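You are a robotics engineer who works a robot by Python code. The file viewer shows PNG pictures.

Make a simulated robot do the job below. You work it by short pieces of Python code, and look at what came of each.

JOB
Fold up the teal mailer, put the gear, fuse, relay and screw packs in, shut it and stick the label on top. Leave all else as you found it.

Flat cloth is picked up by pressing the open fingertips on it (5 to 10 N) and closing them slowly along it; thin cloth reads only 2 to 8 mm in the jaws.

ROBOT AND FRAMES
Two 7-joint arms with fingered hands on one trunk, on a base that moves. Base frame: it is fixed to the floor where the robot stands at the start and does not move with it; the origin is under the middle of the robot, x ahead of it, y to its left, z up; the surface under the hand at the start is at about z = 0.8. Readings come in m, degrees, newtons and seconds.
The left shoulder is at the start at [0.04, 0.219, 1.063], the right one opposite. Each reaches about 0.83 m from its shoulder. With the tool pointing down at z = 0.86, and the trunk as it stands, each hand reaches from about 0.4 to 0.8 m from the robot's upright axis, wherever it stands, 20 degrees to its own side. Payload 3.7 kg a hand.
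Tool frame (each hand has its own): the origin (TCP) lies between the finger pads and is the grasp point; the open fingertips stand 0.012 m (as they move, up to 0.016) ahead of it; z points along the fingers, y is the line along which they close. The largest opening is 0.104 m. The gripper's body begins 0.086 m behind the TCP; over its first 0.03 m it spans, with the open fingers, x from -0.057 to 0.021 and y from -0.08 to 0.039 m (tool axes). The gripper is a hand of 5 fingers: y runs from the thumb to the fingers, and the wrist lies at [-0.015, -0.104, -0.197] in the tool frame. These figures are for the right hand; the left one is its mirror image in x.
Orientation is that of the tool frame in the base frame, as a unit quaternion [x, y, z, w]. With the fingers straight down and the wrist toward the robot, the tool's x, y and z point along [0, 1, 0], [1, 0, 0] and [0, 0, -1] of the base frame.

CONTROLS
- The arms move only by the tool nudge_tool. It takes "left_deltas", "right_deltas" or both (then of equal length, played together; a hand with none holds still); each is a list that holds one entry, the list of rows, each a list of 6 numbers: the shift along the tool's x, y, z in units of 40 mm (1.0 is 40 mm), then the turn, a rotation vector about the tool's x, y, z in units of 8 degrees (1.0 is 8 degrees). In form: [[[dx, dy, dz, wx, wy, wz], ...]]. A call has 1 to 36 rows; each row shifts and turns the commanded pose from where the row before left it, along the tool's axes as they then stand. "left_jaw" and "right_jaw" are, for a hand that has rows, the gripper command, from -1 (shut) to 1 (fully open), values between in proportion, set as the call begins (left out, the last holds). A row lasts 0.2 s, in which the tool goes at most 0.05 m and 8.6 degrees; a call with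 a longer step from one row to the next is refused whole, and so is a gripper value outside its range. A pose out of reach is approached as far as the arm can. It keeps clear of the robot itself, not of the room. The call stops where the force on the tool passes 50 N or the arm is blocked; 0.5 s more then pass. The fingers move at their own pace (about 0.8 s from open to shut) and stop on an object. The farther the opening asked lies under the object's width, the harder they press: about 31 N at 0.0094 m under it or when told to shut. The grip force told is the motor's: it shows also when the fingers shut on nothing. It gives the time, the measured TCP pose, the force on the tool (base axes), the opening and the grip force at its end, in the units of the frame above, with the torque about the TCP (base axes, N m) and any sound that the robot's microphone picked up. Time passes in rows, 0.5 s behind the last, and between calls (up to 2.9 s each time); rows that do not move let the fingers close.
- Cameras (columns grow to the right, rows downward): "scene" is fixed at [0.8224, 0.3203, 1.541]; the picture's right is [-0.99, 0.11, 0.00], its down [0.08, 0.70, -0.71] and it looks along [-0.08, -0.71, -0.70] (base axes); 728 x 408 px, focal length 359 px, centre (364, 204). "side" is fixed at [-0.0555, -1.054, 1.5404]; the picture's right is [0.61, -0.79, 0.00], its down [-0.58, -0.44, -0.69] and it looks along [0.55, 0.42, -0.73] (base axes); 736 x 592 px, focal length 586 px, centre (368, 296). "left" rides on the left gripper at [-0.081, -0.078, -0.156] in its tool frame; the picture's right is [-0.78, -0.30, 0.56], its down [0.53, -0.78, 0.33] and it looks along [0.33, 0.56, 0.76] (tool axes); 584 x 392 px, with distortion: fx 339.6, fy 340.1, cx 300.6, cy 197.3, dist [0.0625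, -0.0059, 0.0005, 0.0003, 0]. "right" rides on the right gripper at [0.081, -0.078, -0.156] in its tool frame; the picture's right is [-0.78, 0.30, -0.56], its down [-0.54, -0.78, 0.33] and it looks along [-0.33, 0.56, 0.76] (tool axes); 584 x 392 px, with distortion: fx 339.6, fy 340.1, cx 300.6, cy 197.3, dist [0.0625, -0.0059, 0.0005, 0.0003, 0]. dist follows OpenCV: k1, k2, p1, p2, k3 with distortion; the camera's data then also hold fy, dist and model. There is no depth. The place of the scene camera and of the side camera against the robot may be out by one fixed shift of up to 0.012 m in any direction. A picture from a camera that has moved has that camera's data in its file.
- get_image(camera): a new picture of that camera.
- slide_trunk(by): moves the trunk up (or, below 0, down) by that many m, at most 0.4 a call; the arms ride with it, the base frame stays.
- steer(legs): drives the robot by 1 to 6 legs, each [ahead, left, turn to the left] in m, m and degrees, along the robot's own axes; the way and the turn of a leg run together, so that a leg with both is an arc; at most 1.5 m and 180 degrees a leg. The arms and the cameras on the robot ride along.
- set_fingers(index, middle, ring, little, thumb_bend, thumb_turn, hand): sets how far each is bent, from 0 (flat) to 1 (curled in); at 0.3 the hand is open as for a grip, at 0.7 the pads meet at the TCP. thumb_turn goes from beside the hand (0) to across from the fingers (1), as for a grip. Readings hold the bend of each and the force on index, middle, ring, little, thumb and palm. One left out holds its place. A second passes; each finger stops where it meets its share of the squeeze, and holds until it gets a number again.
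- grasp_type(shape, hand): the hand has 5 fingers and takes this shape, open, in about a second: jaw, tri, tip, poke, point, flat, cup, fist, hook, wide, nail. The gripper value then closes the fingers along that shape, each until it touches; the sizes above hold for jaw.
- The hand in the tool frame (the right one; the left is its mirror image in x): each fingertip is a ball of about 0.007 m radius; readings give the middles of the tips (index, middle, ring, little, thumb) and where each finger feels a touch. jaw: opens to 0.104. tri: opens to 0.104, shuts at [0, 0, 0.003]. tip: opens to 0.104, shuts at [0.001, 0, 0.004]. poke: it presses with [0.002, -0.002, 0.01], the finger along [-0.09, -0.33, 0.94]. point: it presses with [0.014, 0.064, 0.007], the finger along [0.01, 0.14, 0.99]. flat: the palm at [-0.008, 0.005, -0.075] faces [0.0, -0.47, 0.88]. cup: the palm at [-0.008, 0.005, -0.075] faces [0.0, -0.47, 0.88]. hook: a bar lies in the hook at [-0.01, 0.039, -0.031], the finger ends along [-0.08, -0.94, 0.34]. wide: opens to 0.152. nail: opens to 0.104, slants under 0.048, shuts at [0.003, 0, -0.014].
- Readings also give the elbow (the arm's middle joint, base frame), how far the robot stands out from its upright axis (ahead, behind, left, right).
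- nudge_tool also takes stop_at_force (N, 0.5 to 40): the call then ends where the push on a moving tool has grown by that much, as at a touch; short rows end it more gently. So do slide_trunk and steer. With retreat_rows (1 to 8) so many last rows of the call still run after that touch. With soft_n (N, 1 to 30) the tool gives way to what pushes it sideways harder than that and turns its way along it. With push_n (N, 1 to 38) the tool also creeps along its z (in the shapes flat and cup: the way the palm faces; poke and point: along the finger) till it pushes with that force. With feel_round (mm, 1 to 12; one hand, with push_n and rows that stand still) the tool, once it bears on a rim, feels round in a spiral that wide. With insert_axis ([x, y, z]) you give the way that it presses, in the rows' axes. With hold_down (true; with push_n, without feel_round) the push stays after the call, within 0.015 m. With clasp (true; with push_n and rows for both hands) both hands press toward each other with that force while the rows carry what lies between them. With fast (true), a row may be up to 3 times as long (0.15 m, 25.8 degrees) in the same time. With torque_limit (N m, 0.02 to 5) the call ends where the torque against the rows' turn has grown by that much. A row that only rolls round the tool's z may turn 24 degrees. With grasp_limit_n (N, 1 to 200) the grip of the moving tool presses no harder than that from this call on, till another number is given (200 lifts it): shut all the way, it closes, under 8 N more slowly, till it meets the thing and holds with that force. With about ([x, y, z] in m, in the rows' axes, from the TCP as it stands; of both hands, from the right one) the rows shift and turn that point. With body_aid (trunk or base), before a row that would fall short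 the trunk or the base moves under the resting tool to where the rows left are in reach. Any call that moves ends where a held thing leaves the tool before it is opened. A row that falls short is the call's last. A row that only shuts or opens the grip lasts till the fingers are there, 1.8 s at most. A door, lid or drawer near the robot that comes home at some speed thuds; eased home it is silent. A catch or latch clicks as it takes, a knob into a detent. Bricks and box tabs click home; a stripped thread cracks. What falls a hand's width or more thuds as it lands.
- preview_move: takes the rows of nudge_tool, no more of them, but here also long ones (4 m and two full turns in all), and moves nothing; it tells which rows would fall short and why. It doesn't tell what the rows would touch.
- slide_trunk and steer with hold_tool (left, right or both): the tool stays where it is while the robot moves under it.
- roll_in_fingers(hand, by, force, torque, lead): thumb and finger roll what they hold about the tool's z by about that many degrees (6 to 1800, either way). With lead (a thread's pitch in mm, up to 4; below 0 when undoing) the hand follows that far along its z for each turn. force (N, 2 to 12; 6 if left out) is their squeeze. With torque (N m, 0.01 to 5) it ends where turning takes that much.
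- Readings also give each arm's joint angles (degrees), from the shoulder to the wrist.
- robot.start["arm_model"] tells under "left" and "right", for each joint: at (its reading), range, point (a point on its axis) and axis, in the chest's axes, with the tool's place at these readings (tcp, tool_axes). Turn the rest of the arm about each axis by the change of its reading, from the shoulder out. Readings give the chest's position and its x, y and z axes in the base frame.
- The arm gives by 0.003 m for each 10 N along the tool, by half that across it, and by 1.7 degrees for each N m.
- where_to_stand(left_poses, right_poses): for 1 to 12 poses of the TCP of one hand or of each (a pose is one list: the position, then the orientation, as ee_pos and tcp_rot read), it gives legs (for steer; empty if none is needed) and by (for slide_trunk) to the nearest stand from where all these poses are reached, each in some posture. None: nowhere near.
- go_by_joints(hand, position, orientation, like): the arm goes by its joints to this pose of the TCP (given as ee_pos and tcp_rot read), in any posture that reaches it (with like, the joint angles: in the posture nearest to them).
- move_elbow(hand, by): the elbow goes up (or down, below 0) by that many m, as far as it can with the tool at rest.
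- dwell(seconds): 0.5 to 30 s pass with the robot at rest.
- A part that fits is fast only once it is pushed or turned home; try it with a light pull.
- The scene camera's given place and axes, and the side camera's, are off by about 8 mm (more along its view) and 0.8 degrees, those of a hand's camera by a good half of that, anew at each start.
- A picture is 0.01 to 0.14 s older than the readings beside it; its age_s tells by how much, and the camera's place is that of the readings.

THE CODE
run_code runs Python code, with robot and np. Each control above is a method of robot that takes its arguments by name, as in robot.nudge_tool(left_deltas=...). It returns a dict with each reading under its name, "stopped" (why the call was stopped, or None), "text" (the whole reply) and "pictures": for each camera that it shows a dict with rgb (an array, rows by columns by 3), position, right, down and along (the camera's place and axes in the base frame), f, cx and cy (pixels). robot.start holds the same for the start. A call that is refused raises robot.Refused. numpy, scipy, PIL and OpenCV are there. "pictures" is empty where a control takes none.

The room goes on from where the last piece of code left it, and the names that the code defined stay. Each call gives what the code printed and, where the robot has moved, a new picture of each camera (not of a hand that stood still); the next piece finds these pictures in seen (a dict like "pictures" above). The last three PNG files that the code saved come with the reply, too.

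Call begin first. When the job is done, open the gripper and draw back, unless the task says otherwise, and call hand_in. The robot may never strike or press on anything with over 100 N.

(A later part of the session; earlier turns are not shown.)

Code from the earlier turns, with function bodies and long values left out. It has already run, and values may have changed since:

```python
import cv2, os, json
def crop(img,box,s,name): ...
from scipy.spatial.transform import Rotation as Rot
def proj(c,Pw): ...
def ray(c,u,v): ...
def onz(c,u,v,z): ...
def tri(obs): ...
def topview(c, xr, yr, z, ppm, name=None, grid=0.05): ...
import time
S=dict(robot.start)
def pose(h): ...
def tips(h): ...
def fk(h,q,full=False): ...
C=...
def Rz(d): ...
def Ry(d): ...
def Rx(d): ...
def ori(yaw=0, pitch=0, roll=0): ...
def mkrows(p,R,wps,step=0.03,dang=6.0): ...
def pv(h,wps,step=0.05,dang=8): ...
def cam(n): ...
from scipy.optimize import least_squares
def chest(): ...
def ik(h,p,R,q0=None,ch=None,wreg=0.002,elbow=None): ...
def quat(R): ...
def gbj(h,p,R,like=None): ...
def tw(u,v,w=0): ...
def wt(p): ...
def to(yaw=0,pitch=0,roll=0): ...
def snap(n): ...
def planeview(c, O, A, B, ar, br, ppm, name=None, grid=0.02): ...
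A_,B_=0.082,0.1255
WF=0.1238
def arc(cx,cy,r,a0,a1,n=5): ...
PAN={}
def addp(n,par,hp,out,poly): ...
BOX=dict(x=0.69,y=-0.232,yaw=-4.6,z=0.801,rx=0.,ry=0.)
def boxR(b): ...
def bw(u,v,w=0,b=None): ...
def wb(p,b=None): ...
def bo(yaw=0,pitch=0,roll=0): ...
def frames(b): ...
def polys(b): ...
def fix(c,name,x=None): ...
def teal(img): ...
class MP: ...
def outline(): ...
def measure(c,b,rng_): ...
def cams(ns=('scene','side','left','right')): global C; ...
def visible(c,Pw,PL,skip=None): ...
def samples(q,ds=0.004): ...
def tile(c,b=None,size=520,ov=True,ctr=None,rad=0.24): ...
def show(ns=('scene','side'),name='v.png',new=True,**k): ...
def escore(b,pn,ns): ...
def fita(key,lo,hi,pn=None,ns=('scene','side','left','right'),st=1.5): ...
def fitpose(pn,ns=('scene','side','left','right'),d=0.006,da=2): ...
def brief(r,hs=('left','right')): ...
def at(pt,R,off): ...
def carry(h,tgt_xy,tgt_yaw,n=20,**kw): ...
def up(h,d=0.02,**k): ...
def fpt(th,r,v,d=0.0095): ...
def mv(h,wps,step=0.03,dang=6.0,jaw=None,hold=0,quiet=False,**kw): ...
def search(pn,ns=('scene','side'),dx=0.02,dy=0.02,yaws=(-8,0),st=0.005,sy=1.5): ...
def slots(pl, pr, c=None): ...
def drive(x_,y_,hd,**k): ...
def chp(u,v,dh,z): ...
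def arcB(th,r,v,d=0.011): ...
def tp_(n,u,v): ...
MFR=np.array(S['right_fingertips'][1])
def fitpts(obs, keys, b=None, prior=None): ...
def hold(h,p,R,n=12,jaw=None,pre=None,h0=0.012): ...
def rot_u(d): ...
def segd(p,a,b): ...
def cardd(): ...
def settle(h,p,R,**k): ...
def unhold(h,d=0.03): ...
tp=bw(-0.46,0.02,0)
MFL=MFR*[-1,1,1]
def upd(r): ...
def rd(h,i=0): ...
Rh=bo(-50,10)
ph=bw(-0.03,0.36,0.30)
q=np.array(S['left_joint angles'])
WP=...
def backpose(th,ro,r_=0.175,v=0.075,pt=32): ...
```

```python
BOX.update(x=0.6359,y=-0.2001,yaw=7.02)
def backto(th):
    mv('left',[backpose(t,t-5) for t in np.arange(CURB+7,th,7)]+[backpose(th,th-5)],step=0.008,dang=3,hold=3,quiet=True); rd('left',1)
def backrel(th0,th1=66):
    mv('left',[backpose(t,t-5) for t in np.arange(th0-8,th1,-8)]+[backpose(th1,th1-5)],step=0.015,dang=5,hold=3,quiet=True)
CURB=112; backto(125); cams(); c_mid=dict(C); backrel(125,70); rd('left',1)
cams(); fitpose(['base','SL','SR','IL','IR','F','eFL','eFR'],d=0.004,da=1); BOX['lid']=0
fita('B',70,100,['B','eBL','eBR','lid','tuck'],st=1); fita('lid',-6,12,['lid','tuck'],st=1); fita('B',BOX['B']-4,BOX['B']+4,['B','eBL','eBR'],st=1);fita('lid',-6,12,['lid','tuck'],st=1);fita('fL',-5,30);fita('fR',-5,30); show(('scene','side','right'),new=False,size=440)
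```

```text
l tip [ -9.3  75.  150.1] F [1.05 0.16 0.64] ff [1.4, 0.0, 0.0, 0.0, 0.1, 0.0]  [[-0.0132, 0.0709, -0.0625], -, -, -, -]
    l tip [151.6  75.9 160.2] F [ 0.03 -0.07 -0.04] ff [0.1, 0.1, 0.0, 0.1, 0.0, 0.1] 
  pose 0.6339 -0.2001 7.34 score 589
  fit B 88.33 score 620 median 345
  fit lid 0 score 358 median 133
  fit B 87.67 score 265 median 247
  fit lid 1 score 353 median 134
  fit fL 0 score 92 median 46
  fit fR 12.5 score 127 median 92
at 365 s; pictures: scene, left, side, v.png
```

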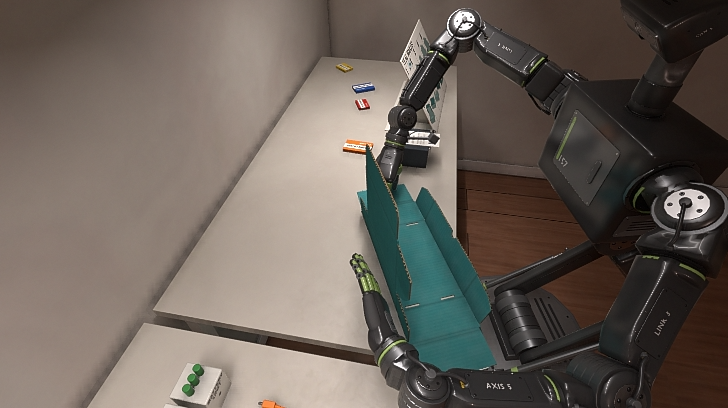

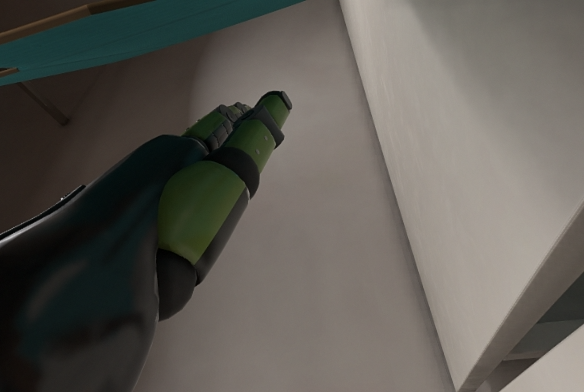

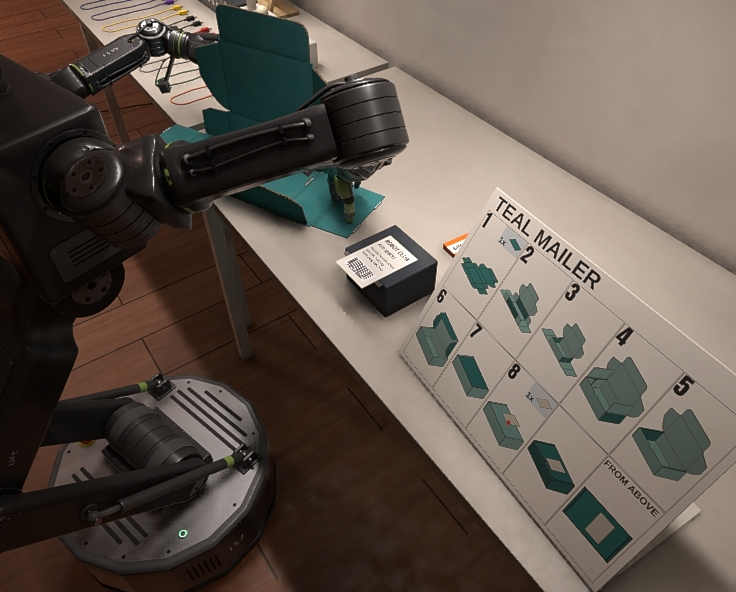

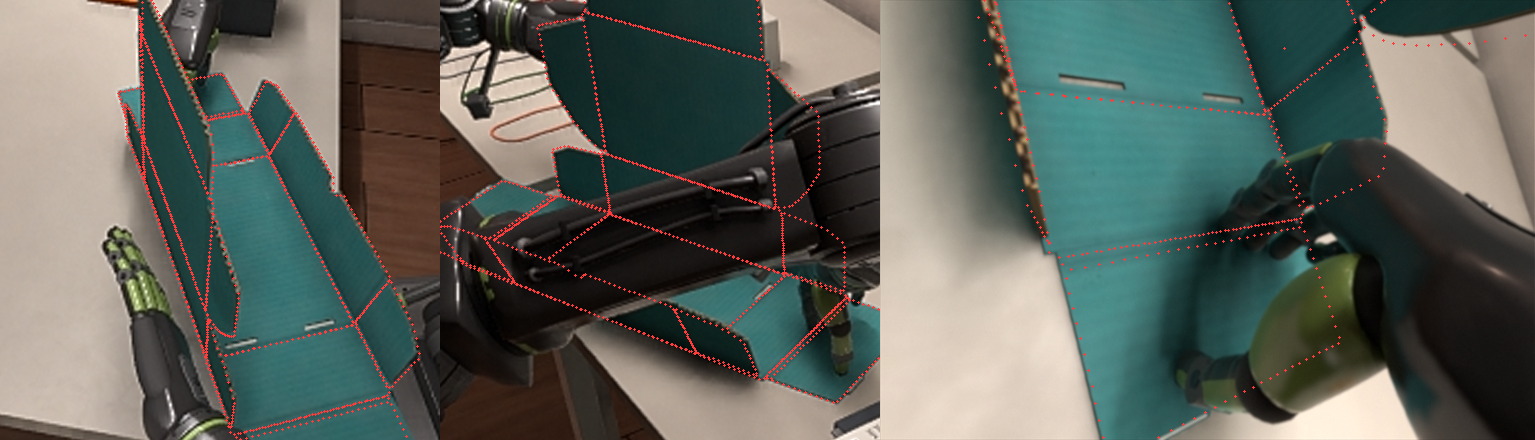

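```python
mv('left',[at(arcB(70,0.18,0.25),rot_u(50)@bo(-85,25),MFL),at(arcB(75,0.24,0.33),rot_u(15)@bo(-70,12),MFL),(ph,Rh)],quiet=True)
q=np.array(S['left_joint angles']); print(q)
gbj('left',ph,Rh,q+[0,0,0,0,180,-2*q[5],-180])
upd(robot.grasp_type(shape='point',hand='left'))
unhold('right',0.06)
mv('right',[(bw(-0.01,-0.22,0.11),bo(60)),(bw(0.008,-0.04,0.10),bo(72))],quiet=True)
hold('right',bw(0.008,-0.04,0.015),bo(72),n=20); print(np.round(wb(tips('right'))*1000),cardd())
cams(); fitpose(['base','SL','SR','IL','IR','B','lid','tuck','eBL','eBR'],d=0.003,da=0.7); fita('F',60,85,['F','eFL','eFR']); show(new=False)
```

```text
[ 58.5  95.6 -26.9 104.8 -58.1  76.9 156. ]
  >> right_still pressing with: 20
  >> right_touch: [[0.0098, 0.0408, 0.0111], [-0.0078, 0.0386, 0.0119], -, -, [0.0043, -0.0408, 0.0106]]
   L box mm [-26.5 359.9 299.6] F [ 0.1 -0.4  0.2] w 0.096 ff [0.1, 0.0, 0.0, 0.0, 0.0, 0.0] q [ 52  97 -21 104 124 -76 -26]
  >> right hand out of reach, approached as far as the arm can: row 9 (row 9: joint 1, 2 at its end (1 is at the shoulder); short by 0.01 m and 1.0 degrees)
   R box mm [   3.1 -101.2  104.3] F [-1.   0.1 -0.9] w 0.0667 ff [0.0, 0.0, 0.0, 0.0, 0.1, 0.0] q [-66 147  58  99 128 -36 -33]
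   err mm [ -4.9 -61.2   4.3] deg 4.2
  >> right hand out of reach, approached as far as the arm can: row 1 (row 1: joint 1, 2 at its end (1 is at the shoulder); short by 0.025 m and 1.0 degrees)
   R box mm [   3.4 -101.1  103. ] F [-0.4  0.9 -0.1] w 0.0667 ff [0.0, 0.0, 0.0, 0.0, 0.0, 0.0] q [-66 147  58  99 128 -36 -33]
   err mm [ -4.6 -61.1  76. ] deg 4.2
  >> right hand out of reach, approached as far as the arm can: row 2 (row 2: joint 1, 2 at its end (1 is at the shoulder); short by 0.004 m and 0.0 degrees)
  >> right_still pressing with: 20
  >> right hand out of reach, approached as far as the arm can: row 1 (row 1: joint 1, 2 at its end (1 is at the shoulder); short by 0.0 m and 0.0 degrees)
   R box mm [  0.9 -99.8  93.3] F [0.2 0.3 0.2] w 0.0667 ff [0.0, 0.1, 0.0, 0.0, 0.0, 0.0] q [-67 146  57 100 127 -34 -33]
[[  11.  -60.   90.]
 [  27.  -66.   91.]
 [  42.  -71.   94.]
 [  57.  -77.  107.]
 [ -15. -138.   89.]] 0.247
  pose 0.6329 -0.2051 7.63 score 1660
  fit F 75.5 score 442 median 264
at 381 s; pictures: scene, right, left, side, v.png
```

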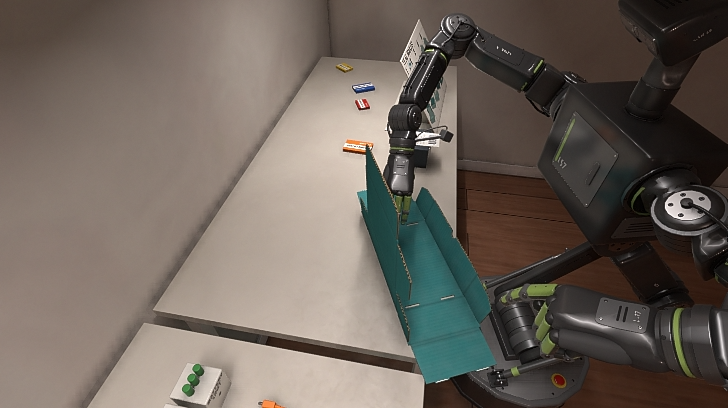

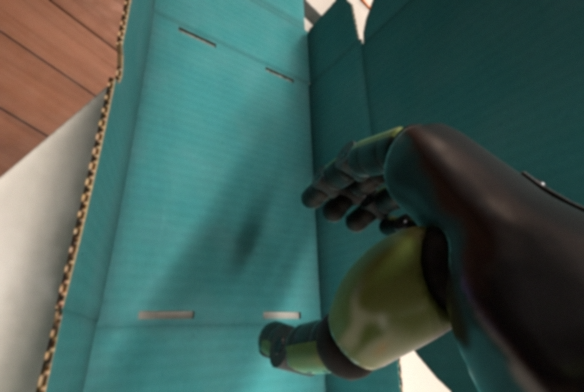

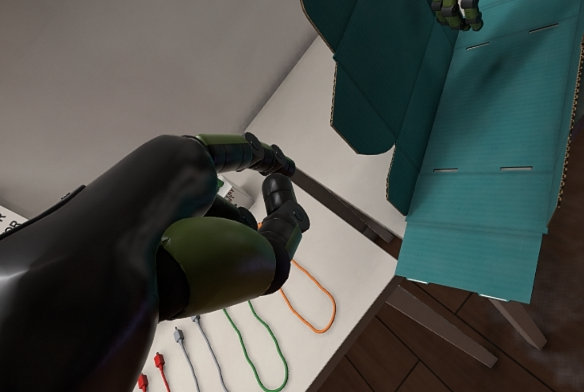

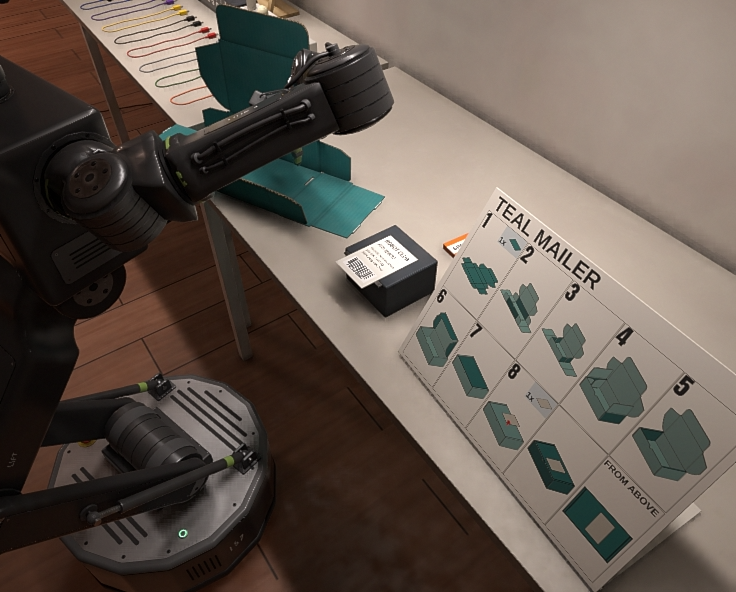

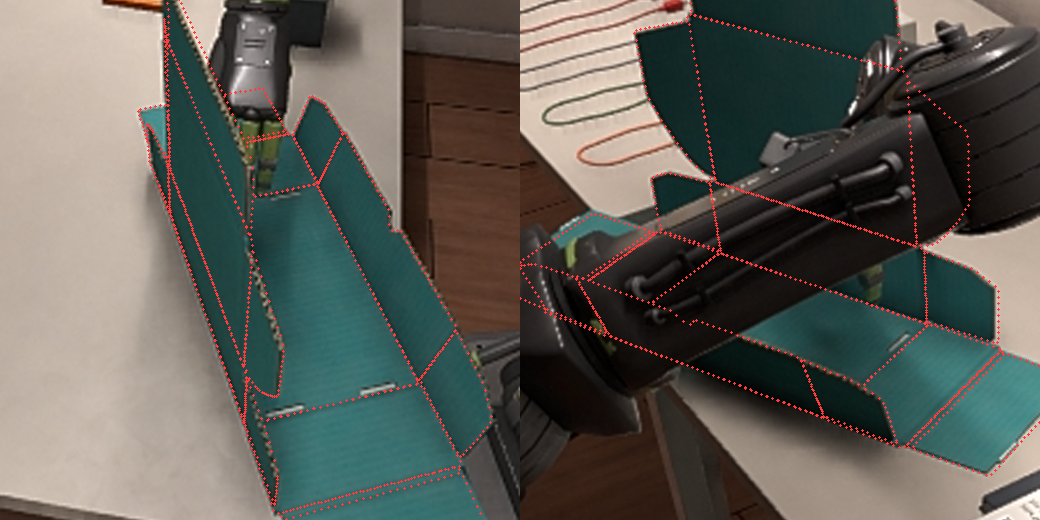

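```python
class Abort(Exception): pass
def mv(h,wps,step=0.03,dang=6.0,jaw=None,hold=0,quiet=True,strict=True,**kw):
    p,R=pose(h); rows=mkrows(p,R,wps,step,dang)+[[0.]*6]*hold; short=False
    while rows:
        a={h+'_deltas':[rows[:36]]}; rows=rows[36:]
        if jaw is not None: a[h+'_jaw']=jaw
        r=upd(robot.nudge_tool(**a,**kw)); short|='out of reach' in r['text']
        for ln in r['text'].split('\n'):
            if any(k in ln for k in('sound','click','thud','crack','heard','out of reach')): print('  >>',ln[:220])
        if r['stopped']: break
    p,R=pose(h); e=p-np.array(wps[-1][0]) if wps else np.zeros(3); ea=0 if (not wps or wps[-1][1] is None) else np.degrees(Rot.from_matrix(R.T@wps[-1][1]).magnitude())
    exp='stop_at_force' in kw or 'torque_limit' in kw
    bad=(r['stopped'] and not exp) or (not exp and 'push_n' not in kw and (np.linalg.norm(e)>0.012 or ea>4)) or (short and np.linalg.norm(e)>0.012)
    if not quiet or bad: brief(r,(h,)); print('   err mm',np.round(e@Rz(BOX['yaw'])*1000,1),'deg %.1f'%ea)
    if bad and strict: raise Abort('move fell short')
    return r
mv('right',[(bw(-0.01,-0.26,0.15),bo(55)),(bw(-0.05,-0.28,0.22),bo(25))],strict=False,quiet=False)
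r=upd(robot.slide_trunk(by=0.08)); p,R=pose('right'); print(wb(p),cardd(),S['right_elbow'])
q,e,a,el=ik('right',p,R,[90,65,-72,115,80,-70,30],elbow=0.02,wreg=0.0005); print(q,e,a,el)
gbj('right',p,R,q); print(cardd())
```

```text
R box mm [ -49.  -278.6  219.7] F [-0.7  0.9  0.5] w 0.0667 ff [0.0, 0.0, 0.1, 0.0, 0.0, 0.1] q [-27 122  35 114 114 -45   6]
   err mm [ 1.   1.4 -0.3] deg 0.4
[-0.0482 -0.2792  0.2991] 0.397 [0.2934, -0.7221, 1.3266]
[ 95.1854  68.2485 -72.9638 113.4605  93.1262 -72.7407  12.3782] 1.364320979348386e-07 8.055854361708141e-05 [ 0.3358 -0.7413  1.1968]
   R box mm [ -47.5 -278.9  299.6] F [-0.2  0.9  0.9] w 0.0667 ff [0.1, 0.0, 0.0, 0.0, 0.0, 0.0] q [ 93  68 -70 114  92 -74  13]
0.278
at 390 s; pictures: scene, right, left, side
```

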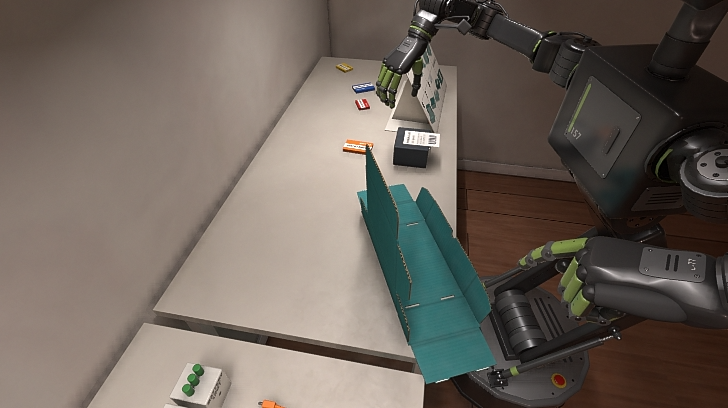

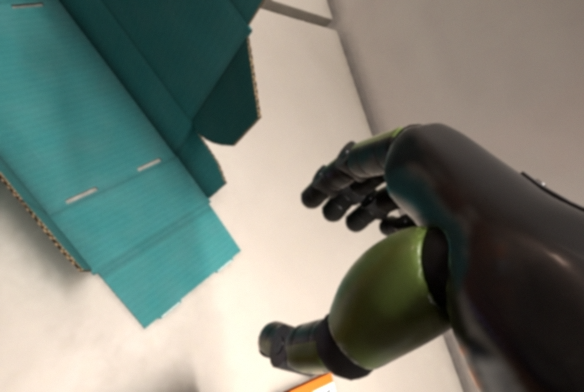

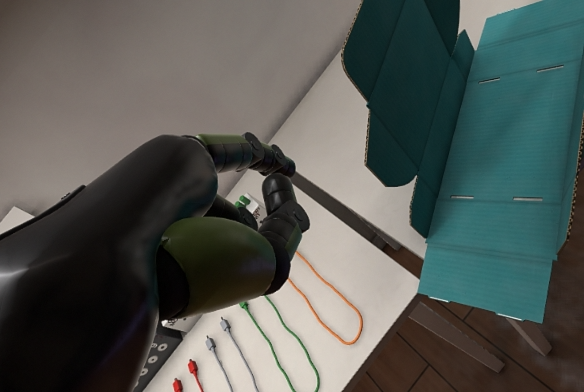

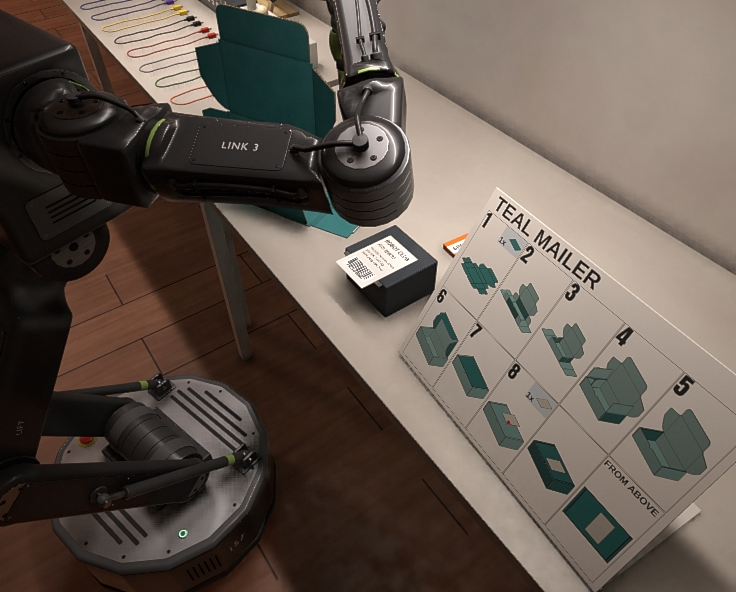

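```python
def prep(c):
    if 'g' not in c:
        f=np.log(np.asarray(c['rgb']).astype(np.float32)+12); f=cv2.GaussianBlur(f,(0,0),0.8)
        c['g']=(cv2.Sobel(f,cv2.CV_32F,1,0)/8,cv2.Sobel(f,cv2.CV_32F,0,1)/8); c['T']=cv2.GaussianBlur(teal(c['rgb']),(0,0),0.7)
def bil(I,x_,y_):
    return cv2.remap(I,(x_-0.5).astype(np.float32),(y_-0.5).astype(np.float32),cv2.INTER_LINEAR,borderMode=cv2.BORDER_REPLICATE)
SMP={n:samples(p['poly'],0.005) for n,p in PAN.items()}
def lsfit(keys,ns=('scene','side','left','right'),pn=None,rngs=(5,3,2.5),verbose=True):
    pn=list(PAN) if pn is None else pn
    sc_=np.array([0.001 if k in('x','y','z') else 0.3 if k in('yaw','rx','ry') else 1.0 for k in keys]); x0=np.array([BOX[k] for k in keys]); x=x0.copy()
    for rg in rngs:
        b=dict(BOX,**dict(zip(keys,x))); F=frames(b); PL=polys(b); obs=[]
        for n in ns:
            c=C[n]; prep(c); H,W=c['T'].shape
            nm=np.concatenate([[p]*len(SMP[p][0]) for p in pn]); loc=np.vstack([SMP[p][0] for p in pn])
            Pw=np.vstack([SMP[p][0]@F[p][0].T+F[p][1] for p in pn]); tg=np.vstack([SMP[p][1]@F[p][0].T for p in pn])
            ok=(Pw-c['position'])@c['along']>0.05; uv=np.full((len(Pw),2),-9.); uv[ok]=proj(c,Pw[ok])
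            ok&=(uv[:,0]>6)&(uv[:,0]<W-6)&(uv[:,1]>6)&(uv[:,1]<H-6); ii=np.where(ok)[0]
            if len(ii)==0: continue
            ii=ii[visible(c,Pw[ii],PL)]
            if len(ii)==0: continue
            e=proj(c,Pw[ii]+tg[ii]*0.005)-uv[ii]; ln=np.linalg.norm(e,axis=1)+1e-9; nn=np.stack([e[:,1],-e[:,0]],1)/ln[:,None]
            k=rg*(1.6 if n in('left','right') else 1); s=np.arange(-k,k+.01,0.25)
            X=uv[ii,0,None]+s*nn[:,0,None];Y=uv[ii,1,None]+s*nn[:,1,None]
            gx=bil(c['g'][0],X,Y);gy=bil(c['g'][1],X,Y)
            g=np.abs(gx*nn[:,0,None,None]+gy*nn[:,1,None,None]).sum(-1); gt=np.abs(gx*nn[:,1,None,None]-gy*nn[:,0,None,None]).sum(-1)
            tt=np.maximum(bil(c['T'],X+2*nn[:,0,None],Y+2*nn[:,1,None]),bil(c['T'],X-2*nn[:,0,None],Y-2*nn[:,1,None]))
            g=np.clip(g-1.5*gt,0,None)*(tt>0.22)*np.exp(-0.5*(s/(k*1.0))**2); j=g.argmax(1); gm=g.max(1); ar=np.arange(len(ii))
            good=(gm>0.08)&(j>0)&(j<len(s)-1)&(ln>0.7)
            w=np.minimum(gm/0.25,1)*(0.5 if n in('left','right') else 1)
            obs.append((c,nm[ii][good],loc[ii][good],np.stack([X[ar,j],Y[ar,j]],1)[good],nn[good],w[good]))
        def res(x):
            F=frames(dict(BOX,**dict(zip(keys,x)))); o=[]
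            for c,nm,loc,uv,nn,w in obs:
                Pw=np.zeros_like(loc)
                for p in set(nm): m=nm==p; Pw[m]=loc[m]@F[p][0].T+F[p][1]
                o.append(((proj(c,Pw)-uv)*nn).sum(1)*w)
            return np.concatenate(o+[(x-x0)/sc_*0.03])
        s=least_squares(res,x,x_scale=sc_,loss='soft_l1',f_scale=0.5,max_nfev=8); x=s.x
    BOX.update(dict(zip(keys,map(float,x))))
    if verbose: print('  lsfit',{k:round(BOX[k],4 if k in('x','y','z') else 1) for k in keys},'n',[len(o[1]) for o in obs],'rms %.2f'%np.sqrt(np.mean(s.fun**2)))
t=time.time(); cams(); lsfit(['x','y','yaw','F','B','lid','tuck','fL','fR','eFL','eFR','eBL','eBR','SL']); print(time.time()-t); show(('scene','left','right'),new=False,size=400)
```

```text
lsfit {'x': 0.6329, 'y': -0.2019, 'yaw': 7.6, 'F': 75.0, 'B': 87.1, 'lid': 1.5, 'tuck': -2.3, 'fL': 0.1, 'fR': 20.4, 'eFL': 1.3, 'eFR': 0.4, 'eBL': 0.2, 'eBR': -0.3, 'SL': 2.2} n [839, 478, 898, 481] rms 0.58
4.24108099937439
at 390 s; pictures: v.png
```

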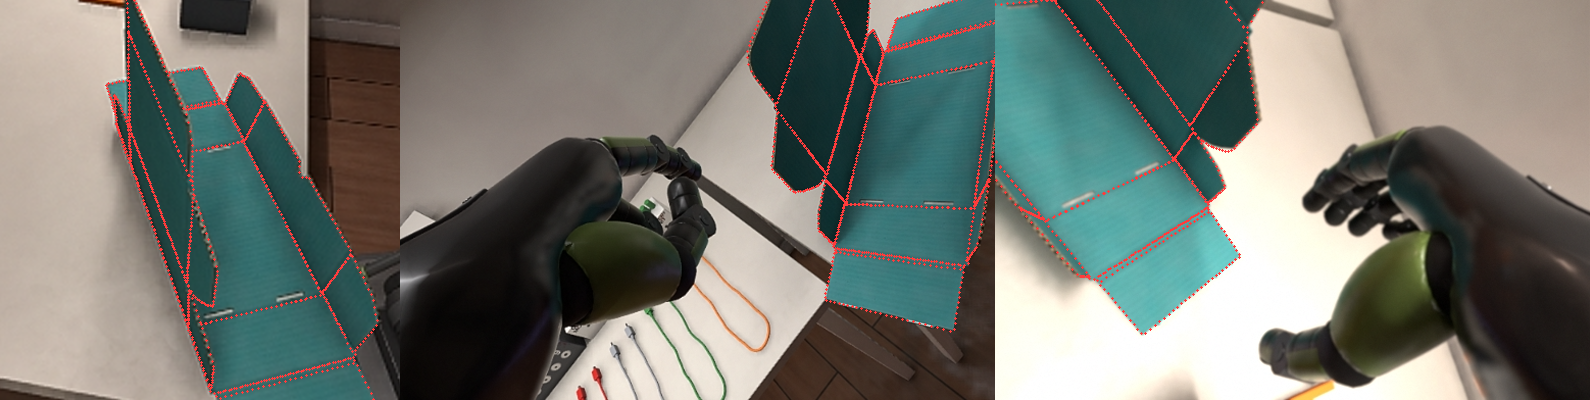

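```python
tp=bw(-0.50,0.0,0); drive(tp[0],tp[1],BOX['yaw']); print(cardd())
mv('right',[(bw(-0.05,-0.20,0.16),bo(45)),(bw(0.004,-0.035,0.11),bo(70))])
hold('right',bw(0.004,-0.035,0.015),bo(70),n=20); print(np.round(wb(tips('right'))*1000),cardd())
IDX=np.array(S['left_fingertips'][0])
RL=bo(-25,20)
mv('left',[at(bw(-0.14,0.20,0.17),bo(-35,15),IDX),at(bw(-0.14,0.04,0.10),RL,IDX),at(fpt(75,0.062,0.04,0.025),RL,IDX)])
for th in(90,105,116,125):
    mv('left',[at(fpt(th,0.062,0.04,0.011),RL,IDX)],step=0.005,hold=3); rd('left',0)
cams(); BOX['F']=124; lsfit(['x','y','yaw','F']); show(('scene','right'),new=False,size=400)
mv('left',[at(fpt(105,0.062,0.04,0.011),RL,IDX),at(fpt(90,0.062,0.04,0.015),RL,IDX),at(fpt(90,0.062,0.04,0.05),RL,IDX)],step=0.008,hold=2)
cams(); fita('F',78,98,['F','eFL','eFR']); lsfit(['x','y','yaw','F'])
```

```text
robot [0.1392, -0.2684, 7.5] None
0.246
  >> right_still pressing with: 20
  >> right_touch: [-, [-0.0075, 0.0406, 0.0117], -, -, [0.0041, -0.0481, 0.0107]]
   R box mm [  5.7 -33.9  14.7] F [-1.2 -2.  17.5] w 0.0695 ff [0.0, 12.1, 0.0, 0.1, 8.2, 0.1] q [ 65  30 -84  84  82 -46 -22]
[[ 13.   8.  11.]
 [ 30.  -0.  11.]
 [ 46.  -4.  16.]
 [ 61.  -8.  28.]
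 [-10. -74.  12.]] 0.216
  >> left hand out of reach, approached as far as the arm can: row 9 (row 9: joint 4 at its end (1 is at the shoulder); short by 0.006 m and 0.0 degrees)
  >> left hand out of reach, approached as far as the arm can: row 9 (row 9: joint 4 at its end (1 is at the shoulder); short by 0.006 m and 0.0 degrees)
  >> right_still pressing with: 20
  >> right_touch: [-, [-0.0081, 0.0403, 0.0115], -, -, [0.0031, -0.0453, 0.0108]]
   L box mm [-174.8  265.6  180.4] F [1.  0.1 0.2] w 0.0959 ff [0.0, 0.0, 0.1, 0.0, 0.0, 0.0] q [ 38 110 -56 144  75 -16  12]
   err mm [ -6.2 187.9 147.1] deg 12.3
Traceback (most recent call last):
  File "code46", line 7, in <module>
    mv('left',[at(bw(-0.14,0.20,0.17),bo(-35,15),IDX),at(bw(-0.14,0.04,0.10),RL,IDX),at(fpt(75,0.062,0.04,0.025),RL,IDX)])
    ~~^^^^^^^^^^^^^^^^^^^^^^^^^^^^^^^^^^^^^^^^^^^^^^^^^^^^^^^^^^^^^^^^^^^^^^^^^^^^^^^^^^^^^^^^^^^^^^^^^^^^^^^^^^^^^^^^^^^^
  File "code44", line 16, in mv
    if bad and strict: raise Abort('move fell short')
                       ^^^^^^^^^^^^^^^^^^^^^^^^^^^^^^
Abort: move fell short
at 403 s; pictures: scene, right, left, side
```

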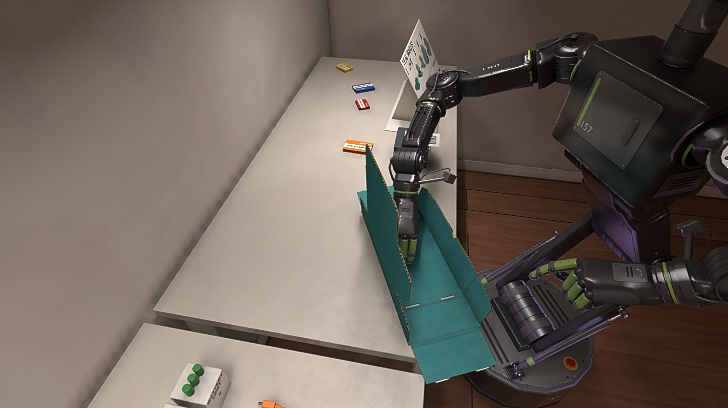

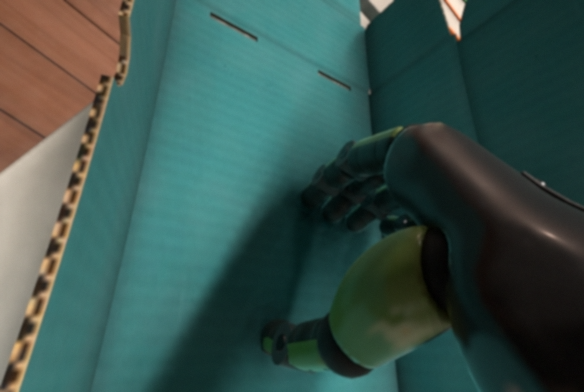

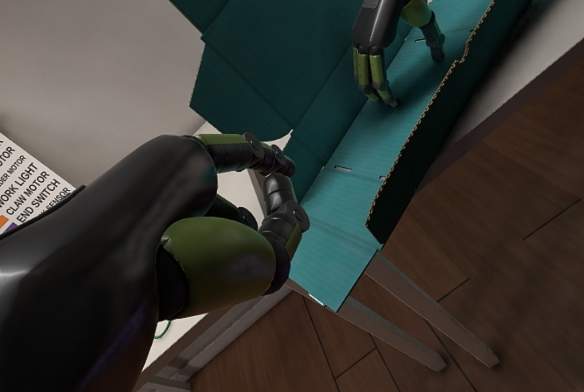

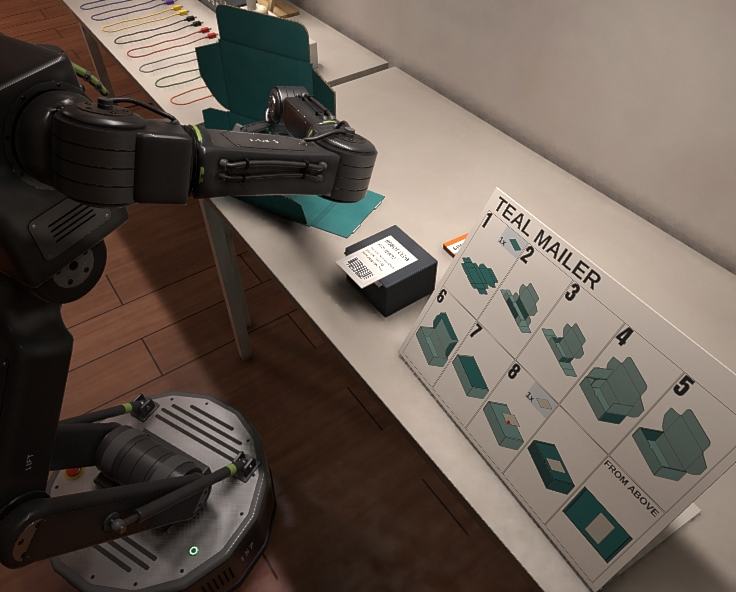

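```python
RL=bo(-42,22)
w=[at(bw(-0.125,0.22,0.12),RL,IDX),at(bw(-0.135,0.04,0.075),RL,IDX),at(fpt(75,0.062,0.04,0.025),RL,IDX)]
pv('left',w); mv('left',w)
for th in(90,105,116,125):
    mv('left',[at(fpt(th,0.062,0.04,0.011),RL,IDX)],step=0.005,hold=3); rd('left',0)
cams(); BOX['F']=124; lsfit(['x','y','yaw','F']); show(('scene','right'),new=False,size=400)
mv('left',[at(fpt(105,0.062,0.04,0.011),RL,IDX),at(fpt(90,0.062,0.04,0.015),RL,IDX),at(fpt(90,0.062,0.04,0.04),RL,IDX)],step=0.008,hold=2)
cams(); fita('F',78,98,['F','eFL','eFR']); lsfit(['x','y','yaw','F'])
```

```text
every row is in reach
left fingertips at the last pose, as now bent (base frame): [[0.507, -0.179, 0.856], [0.45, -0.11, 0.884], [0.455, -0.095, 0.887], [0.461, -0.085, 0.891], [0.473, -0.16, 0.869]]
    l tip [-93.4  40.6  63.5] F [-1.32  0.02 -0.5 ] ff [1.7, 0.1, 0.1, 0.1, 0.0, 0.0]  [[-0.0098, 0.0698, 0.0042], -, -, -, -]
    l tip [-75.5  42.3  61.6] F [-2.63 -0.11  0.05] ff [2.9, 0.0, 0.1, 0.0, 0.0, 0.0]  [[-0.011, 0.0683, 0.006], -, -, -, -]
    l tip [-62.5  37.   61.9] F [-3.57 -0.06  0.05] ff [2.5, 0.0, 0.1, 0.0, 0.0, 0.0]  [[-0.0106, 0.0706, 0.0032], -, -, -, -]
    l tip [-55.2  36.6  59.5] F [-3.28 -0.53  0.8 ] ff [3.5, 0.0, 0.0, 0.0, 0.1, 0.0]  [[-0.0102, 0.0704, 0.0052], -, -, -, -]
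  lsfit {'x': 0.633, 'y': -0.203, 'yaw': 7.6, 'F': 124.7} n [748, 490, 231, 183] rms 0.77
  fit F 89.5 score 399 median 273
  lsfit {'x': 0.6331, 'y': -0.2027, 'yaw': 7.5, 'F': 89.1} n [779, 478, 248, 184] rms 0.70
at 418 s; pictures: scene, left, side, v.png
```

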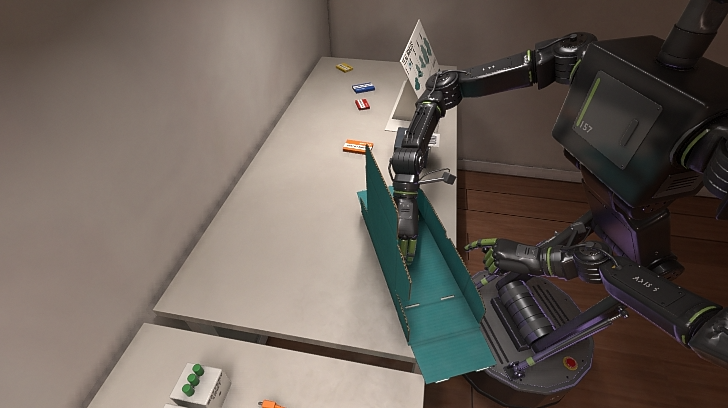

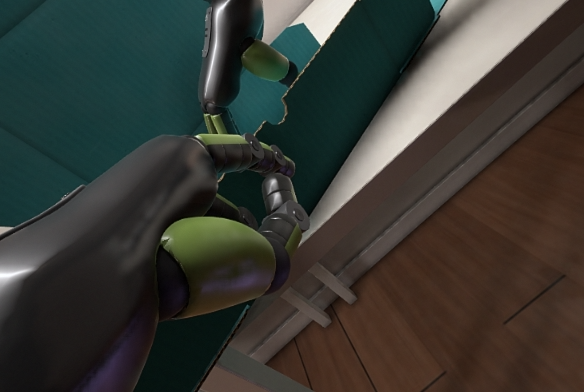

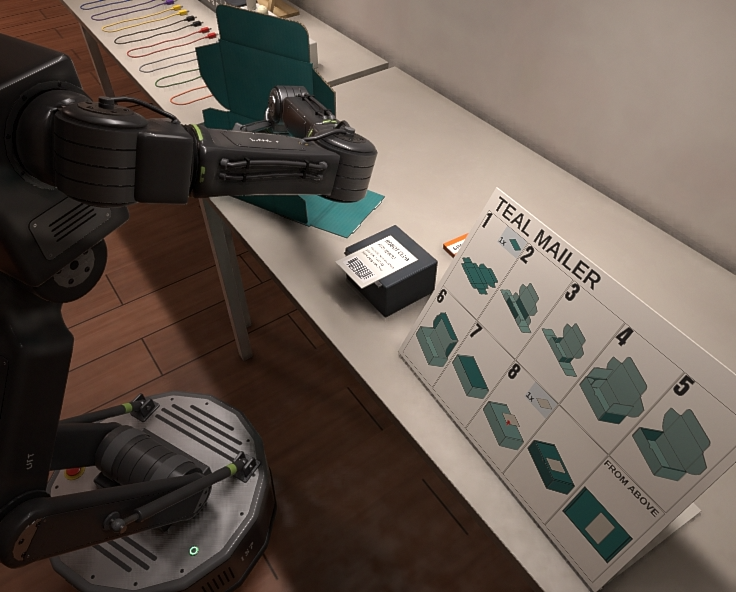

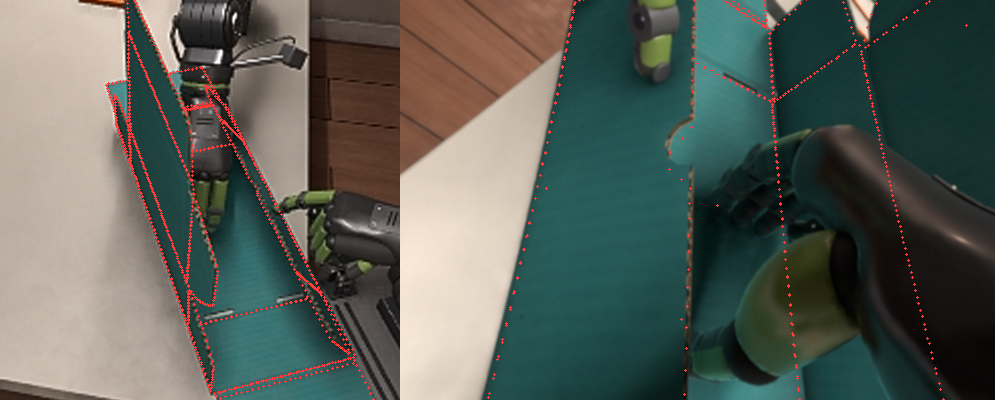

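```python
def earpt(fb,s,phi,rho=0.06,d=0.011,w=0.042):
    # fb=-1 front, +1 back; s=+1 left, -1 right
    t=np.radians(phi); u=fb*(A_-rho*np.sin(t)+d*np.cos(t)); v=s*(WF+rho*np.cos(t)+d*np.sin(t)); return bw(u,v,w)
def earfold(h,fb,a0,a1,yawf,off,st=12,**k):
    s=1 if h=='left' else -1
    n=int(np.ceil(abs(a1-a0)/st)); w=[at(earpt(fb,s,a,**k),bo(-s*yawf(a),15),off) for a in np.linspace(a0,a1,n+1)[1:]]
    mv(h,w,step=0.007,dang=4,hold=3); rd(h,0)
yF=lambda a: np.interp(a,[0,90,130],[38,68,78])
mv('left',[at(bw(-0.125,0.184,0.055),bo(-40,18),IDX),at(earpt(-1,1,0,d=0.02),bo(-38,15),IDX)])
earfold('left',-1,0,45,yF,IDX); earfold('left',-1,45,90,yF,IDX); earfold('left',-1,90,123,yF,IDX)
cams(); BOX['eFL']=120; fita('eFL',100,135); lsfit(['x','y','yaw','F','eFL']); show(('scene','left','right'),new=False,size=400)
earfold('left',-1,123,65,yF,IDX,st=20)
cams(); BOX['F']=89; fita('eFL',60,105); lsfit(['x','y','yaw','F','eFL']); show(('scene','left','right'),'w.png',new=False,size=400)
```

```text
l tip [-48.2 174.4  44.3] F [-1.01  0.61  0.39] ff [0.7, 0.0, 0.0, 0.0, 0.1, 0.0]  [[-0.0099, 0.0691, 0.0045], -, -, -, -]
    l tip [-19.5 135.7  40.3] F [0.14 0.81 0.2 ] ff [0.6, 0.0, 0.1, 0.0, 0.0, 0.1]  [[-0.0193, 0.069, 0.0052], -, -, -, -]
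    l tip [-27.4  99.7  44.2] F [0.35 0.4  0.03] ff [0.8, 0.0, 0.0, 0.0, 0.0, 0.1]  [[-0.0181, 0.0684, 0.0059], -, -, -, -]
  fit eFL 123.5 score 55 median 33
  lsfit {'x': 0.633, 'y': -0.2033, 'yaw': 7.5, 'F': 84.0, 'eFL': 120.5} n [722, 476, 413, 222] rms 0.68
    l tip [-29.7 158.5  42.5] F [ 0.23  0.08 -0.09] ff [0.1, 0.1, 0.0, 0.1, 0.1, 0.0] 
  fit eFL 86.5 score 77 median 41
  lsfit {'x': 0.6332, 'y': -0.2035, 'yaw': 7.6, 'F': 83.8, 'eFL': 82.0} n [773, 485, 422, 233] rms 0.66
at 431 s; pictures: scene, left, side, v.png, w.png
```

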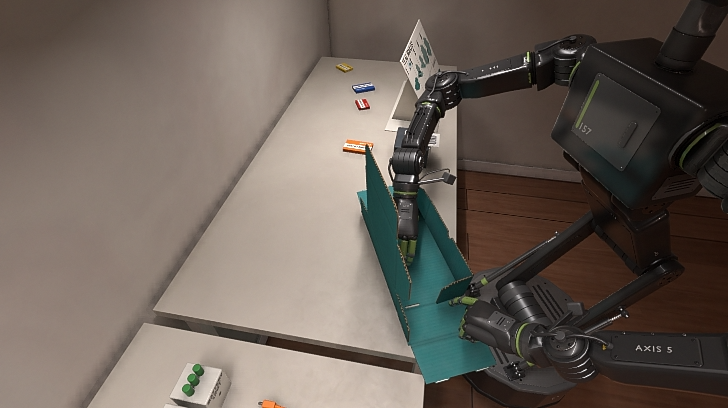

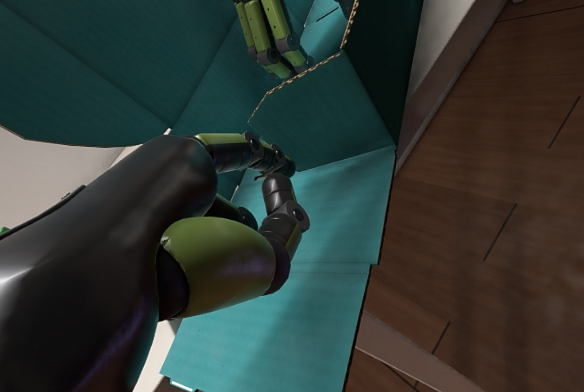

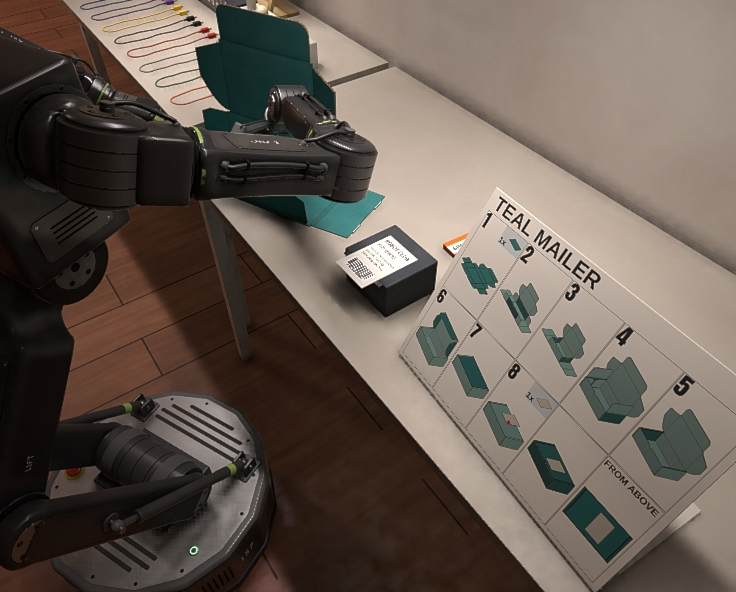

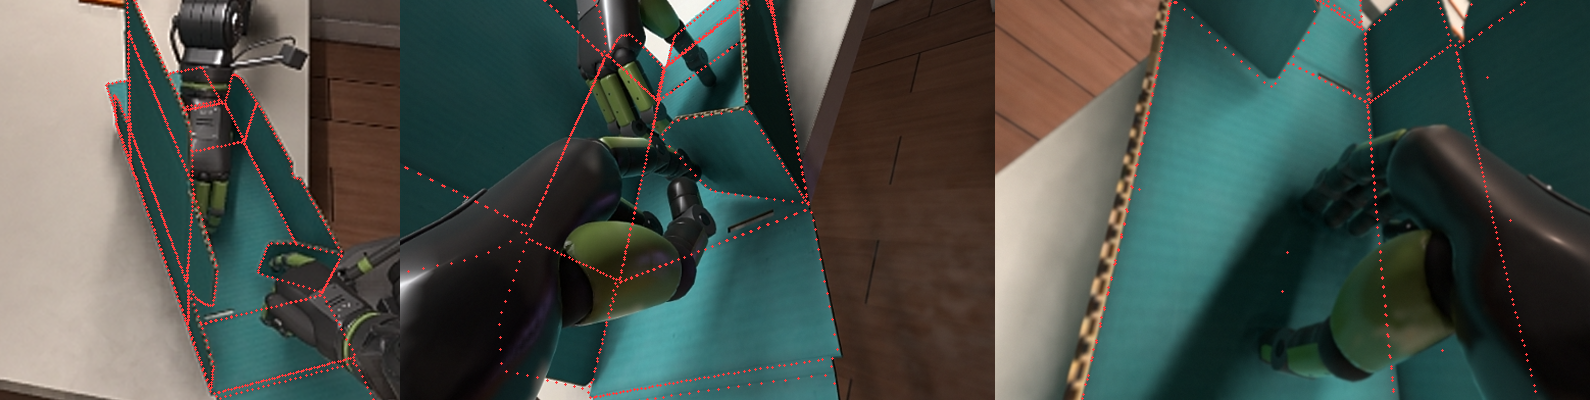

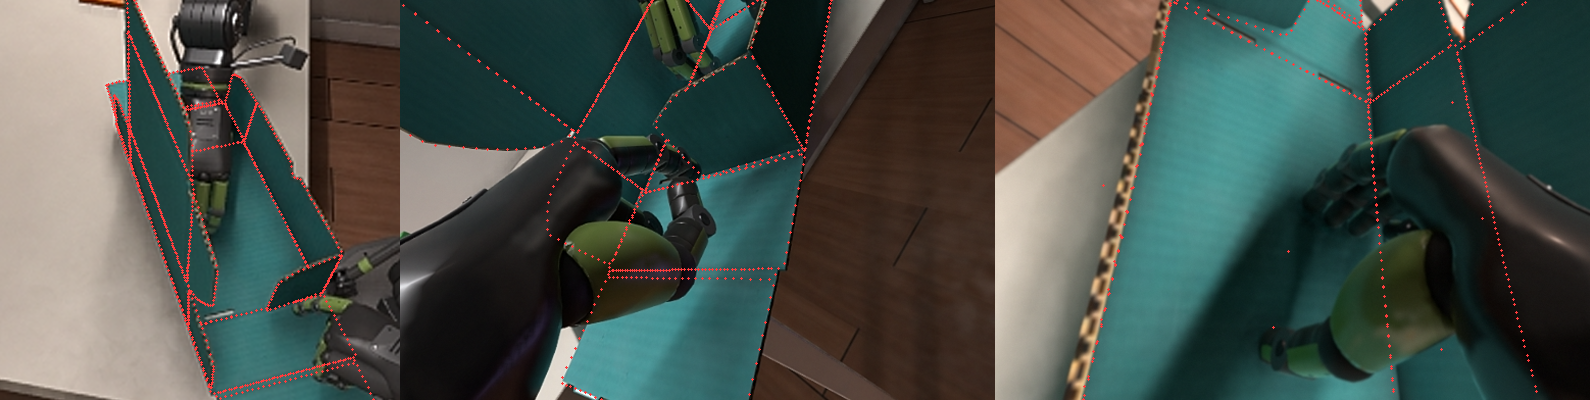

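```python
mv('left',[at(bw(-0.03,0.20,0.06),bo(-55,15),IDX),at(bw(-0.0,0.27,0.12),bo(-60,5),IDX)])
K=['x','y','yaw','F','B','lid','fL','fR','eFL','eFR','eBL','eBR','SL']
cams(); lsfit(K); upd(robot.dwell(seconds=20)); cams(); lsfit(K); print(S['time_s']); show(('scene','side','left'),new=False,size=440)
```

```text
lsfit {'x': 0.6335, 'y': -0.2036, 'yaw': 7.7, 'F': 83.9, 'B': 86.8, 'lid': 2.0, 'fL': 1.1, 'fR': 21.6, 'eFL': 81.1, 'eFR': -2.0, 'eBL': 0.6, 'eBR': -0.7, 'SL': 0.9} n [793, 483, 422, 247] rms 0.69
  lsfit {'x': 0.6333, 'y': -0.2041, 'yaw': 7.7, 'F': 83.6, 'B': 86.7, 'lid': 2.1, 'fL': 1.4, 'fR': 22.0, 'eFL': 81.6, 'eFR': -1.9, 'eBL': 0.6, 'eBR': -0.7, 'SL': 1.1} n [787, 481, 418, 245] rms 0.70
453.3
at 453 s; pictures: scene, right, left, side, v.png
```

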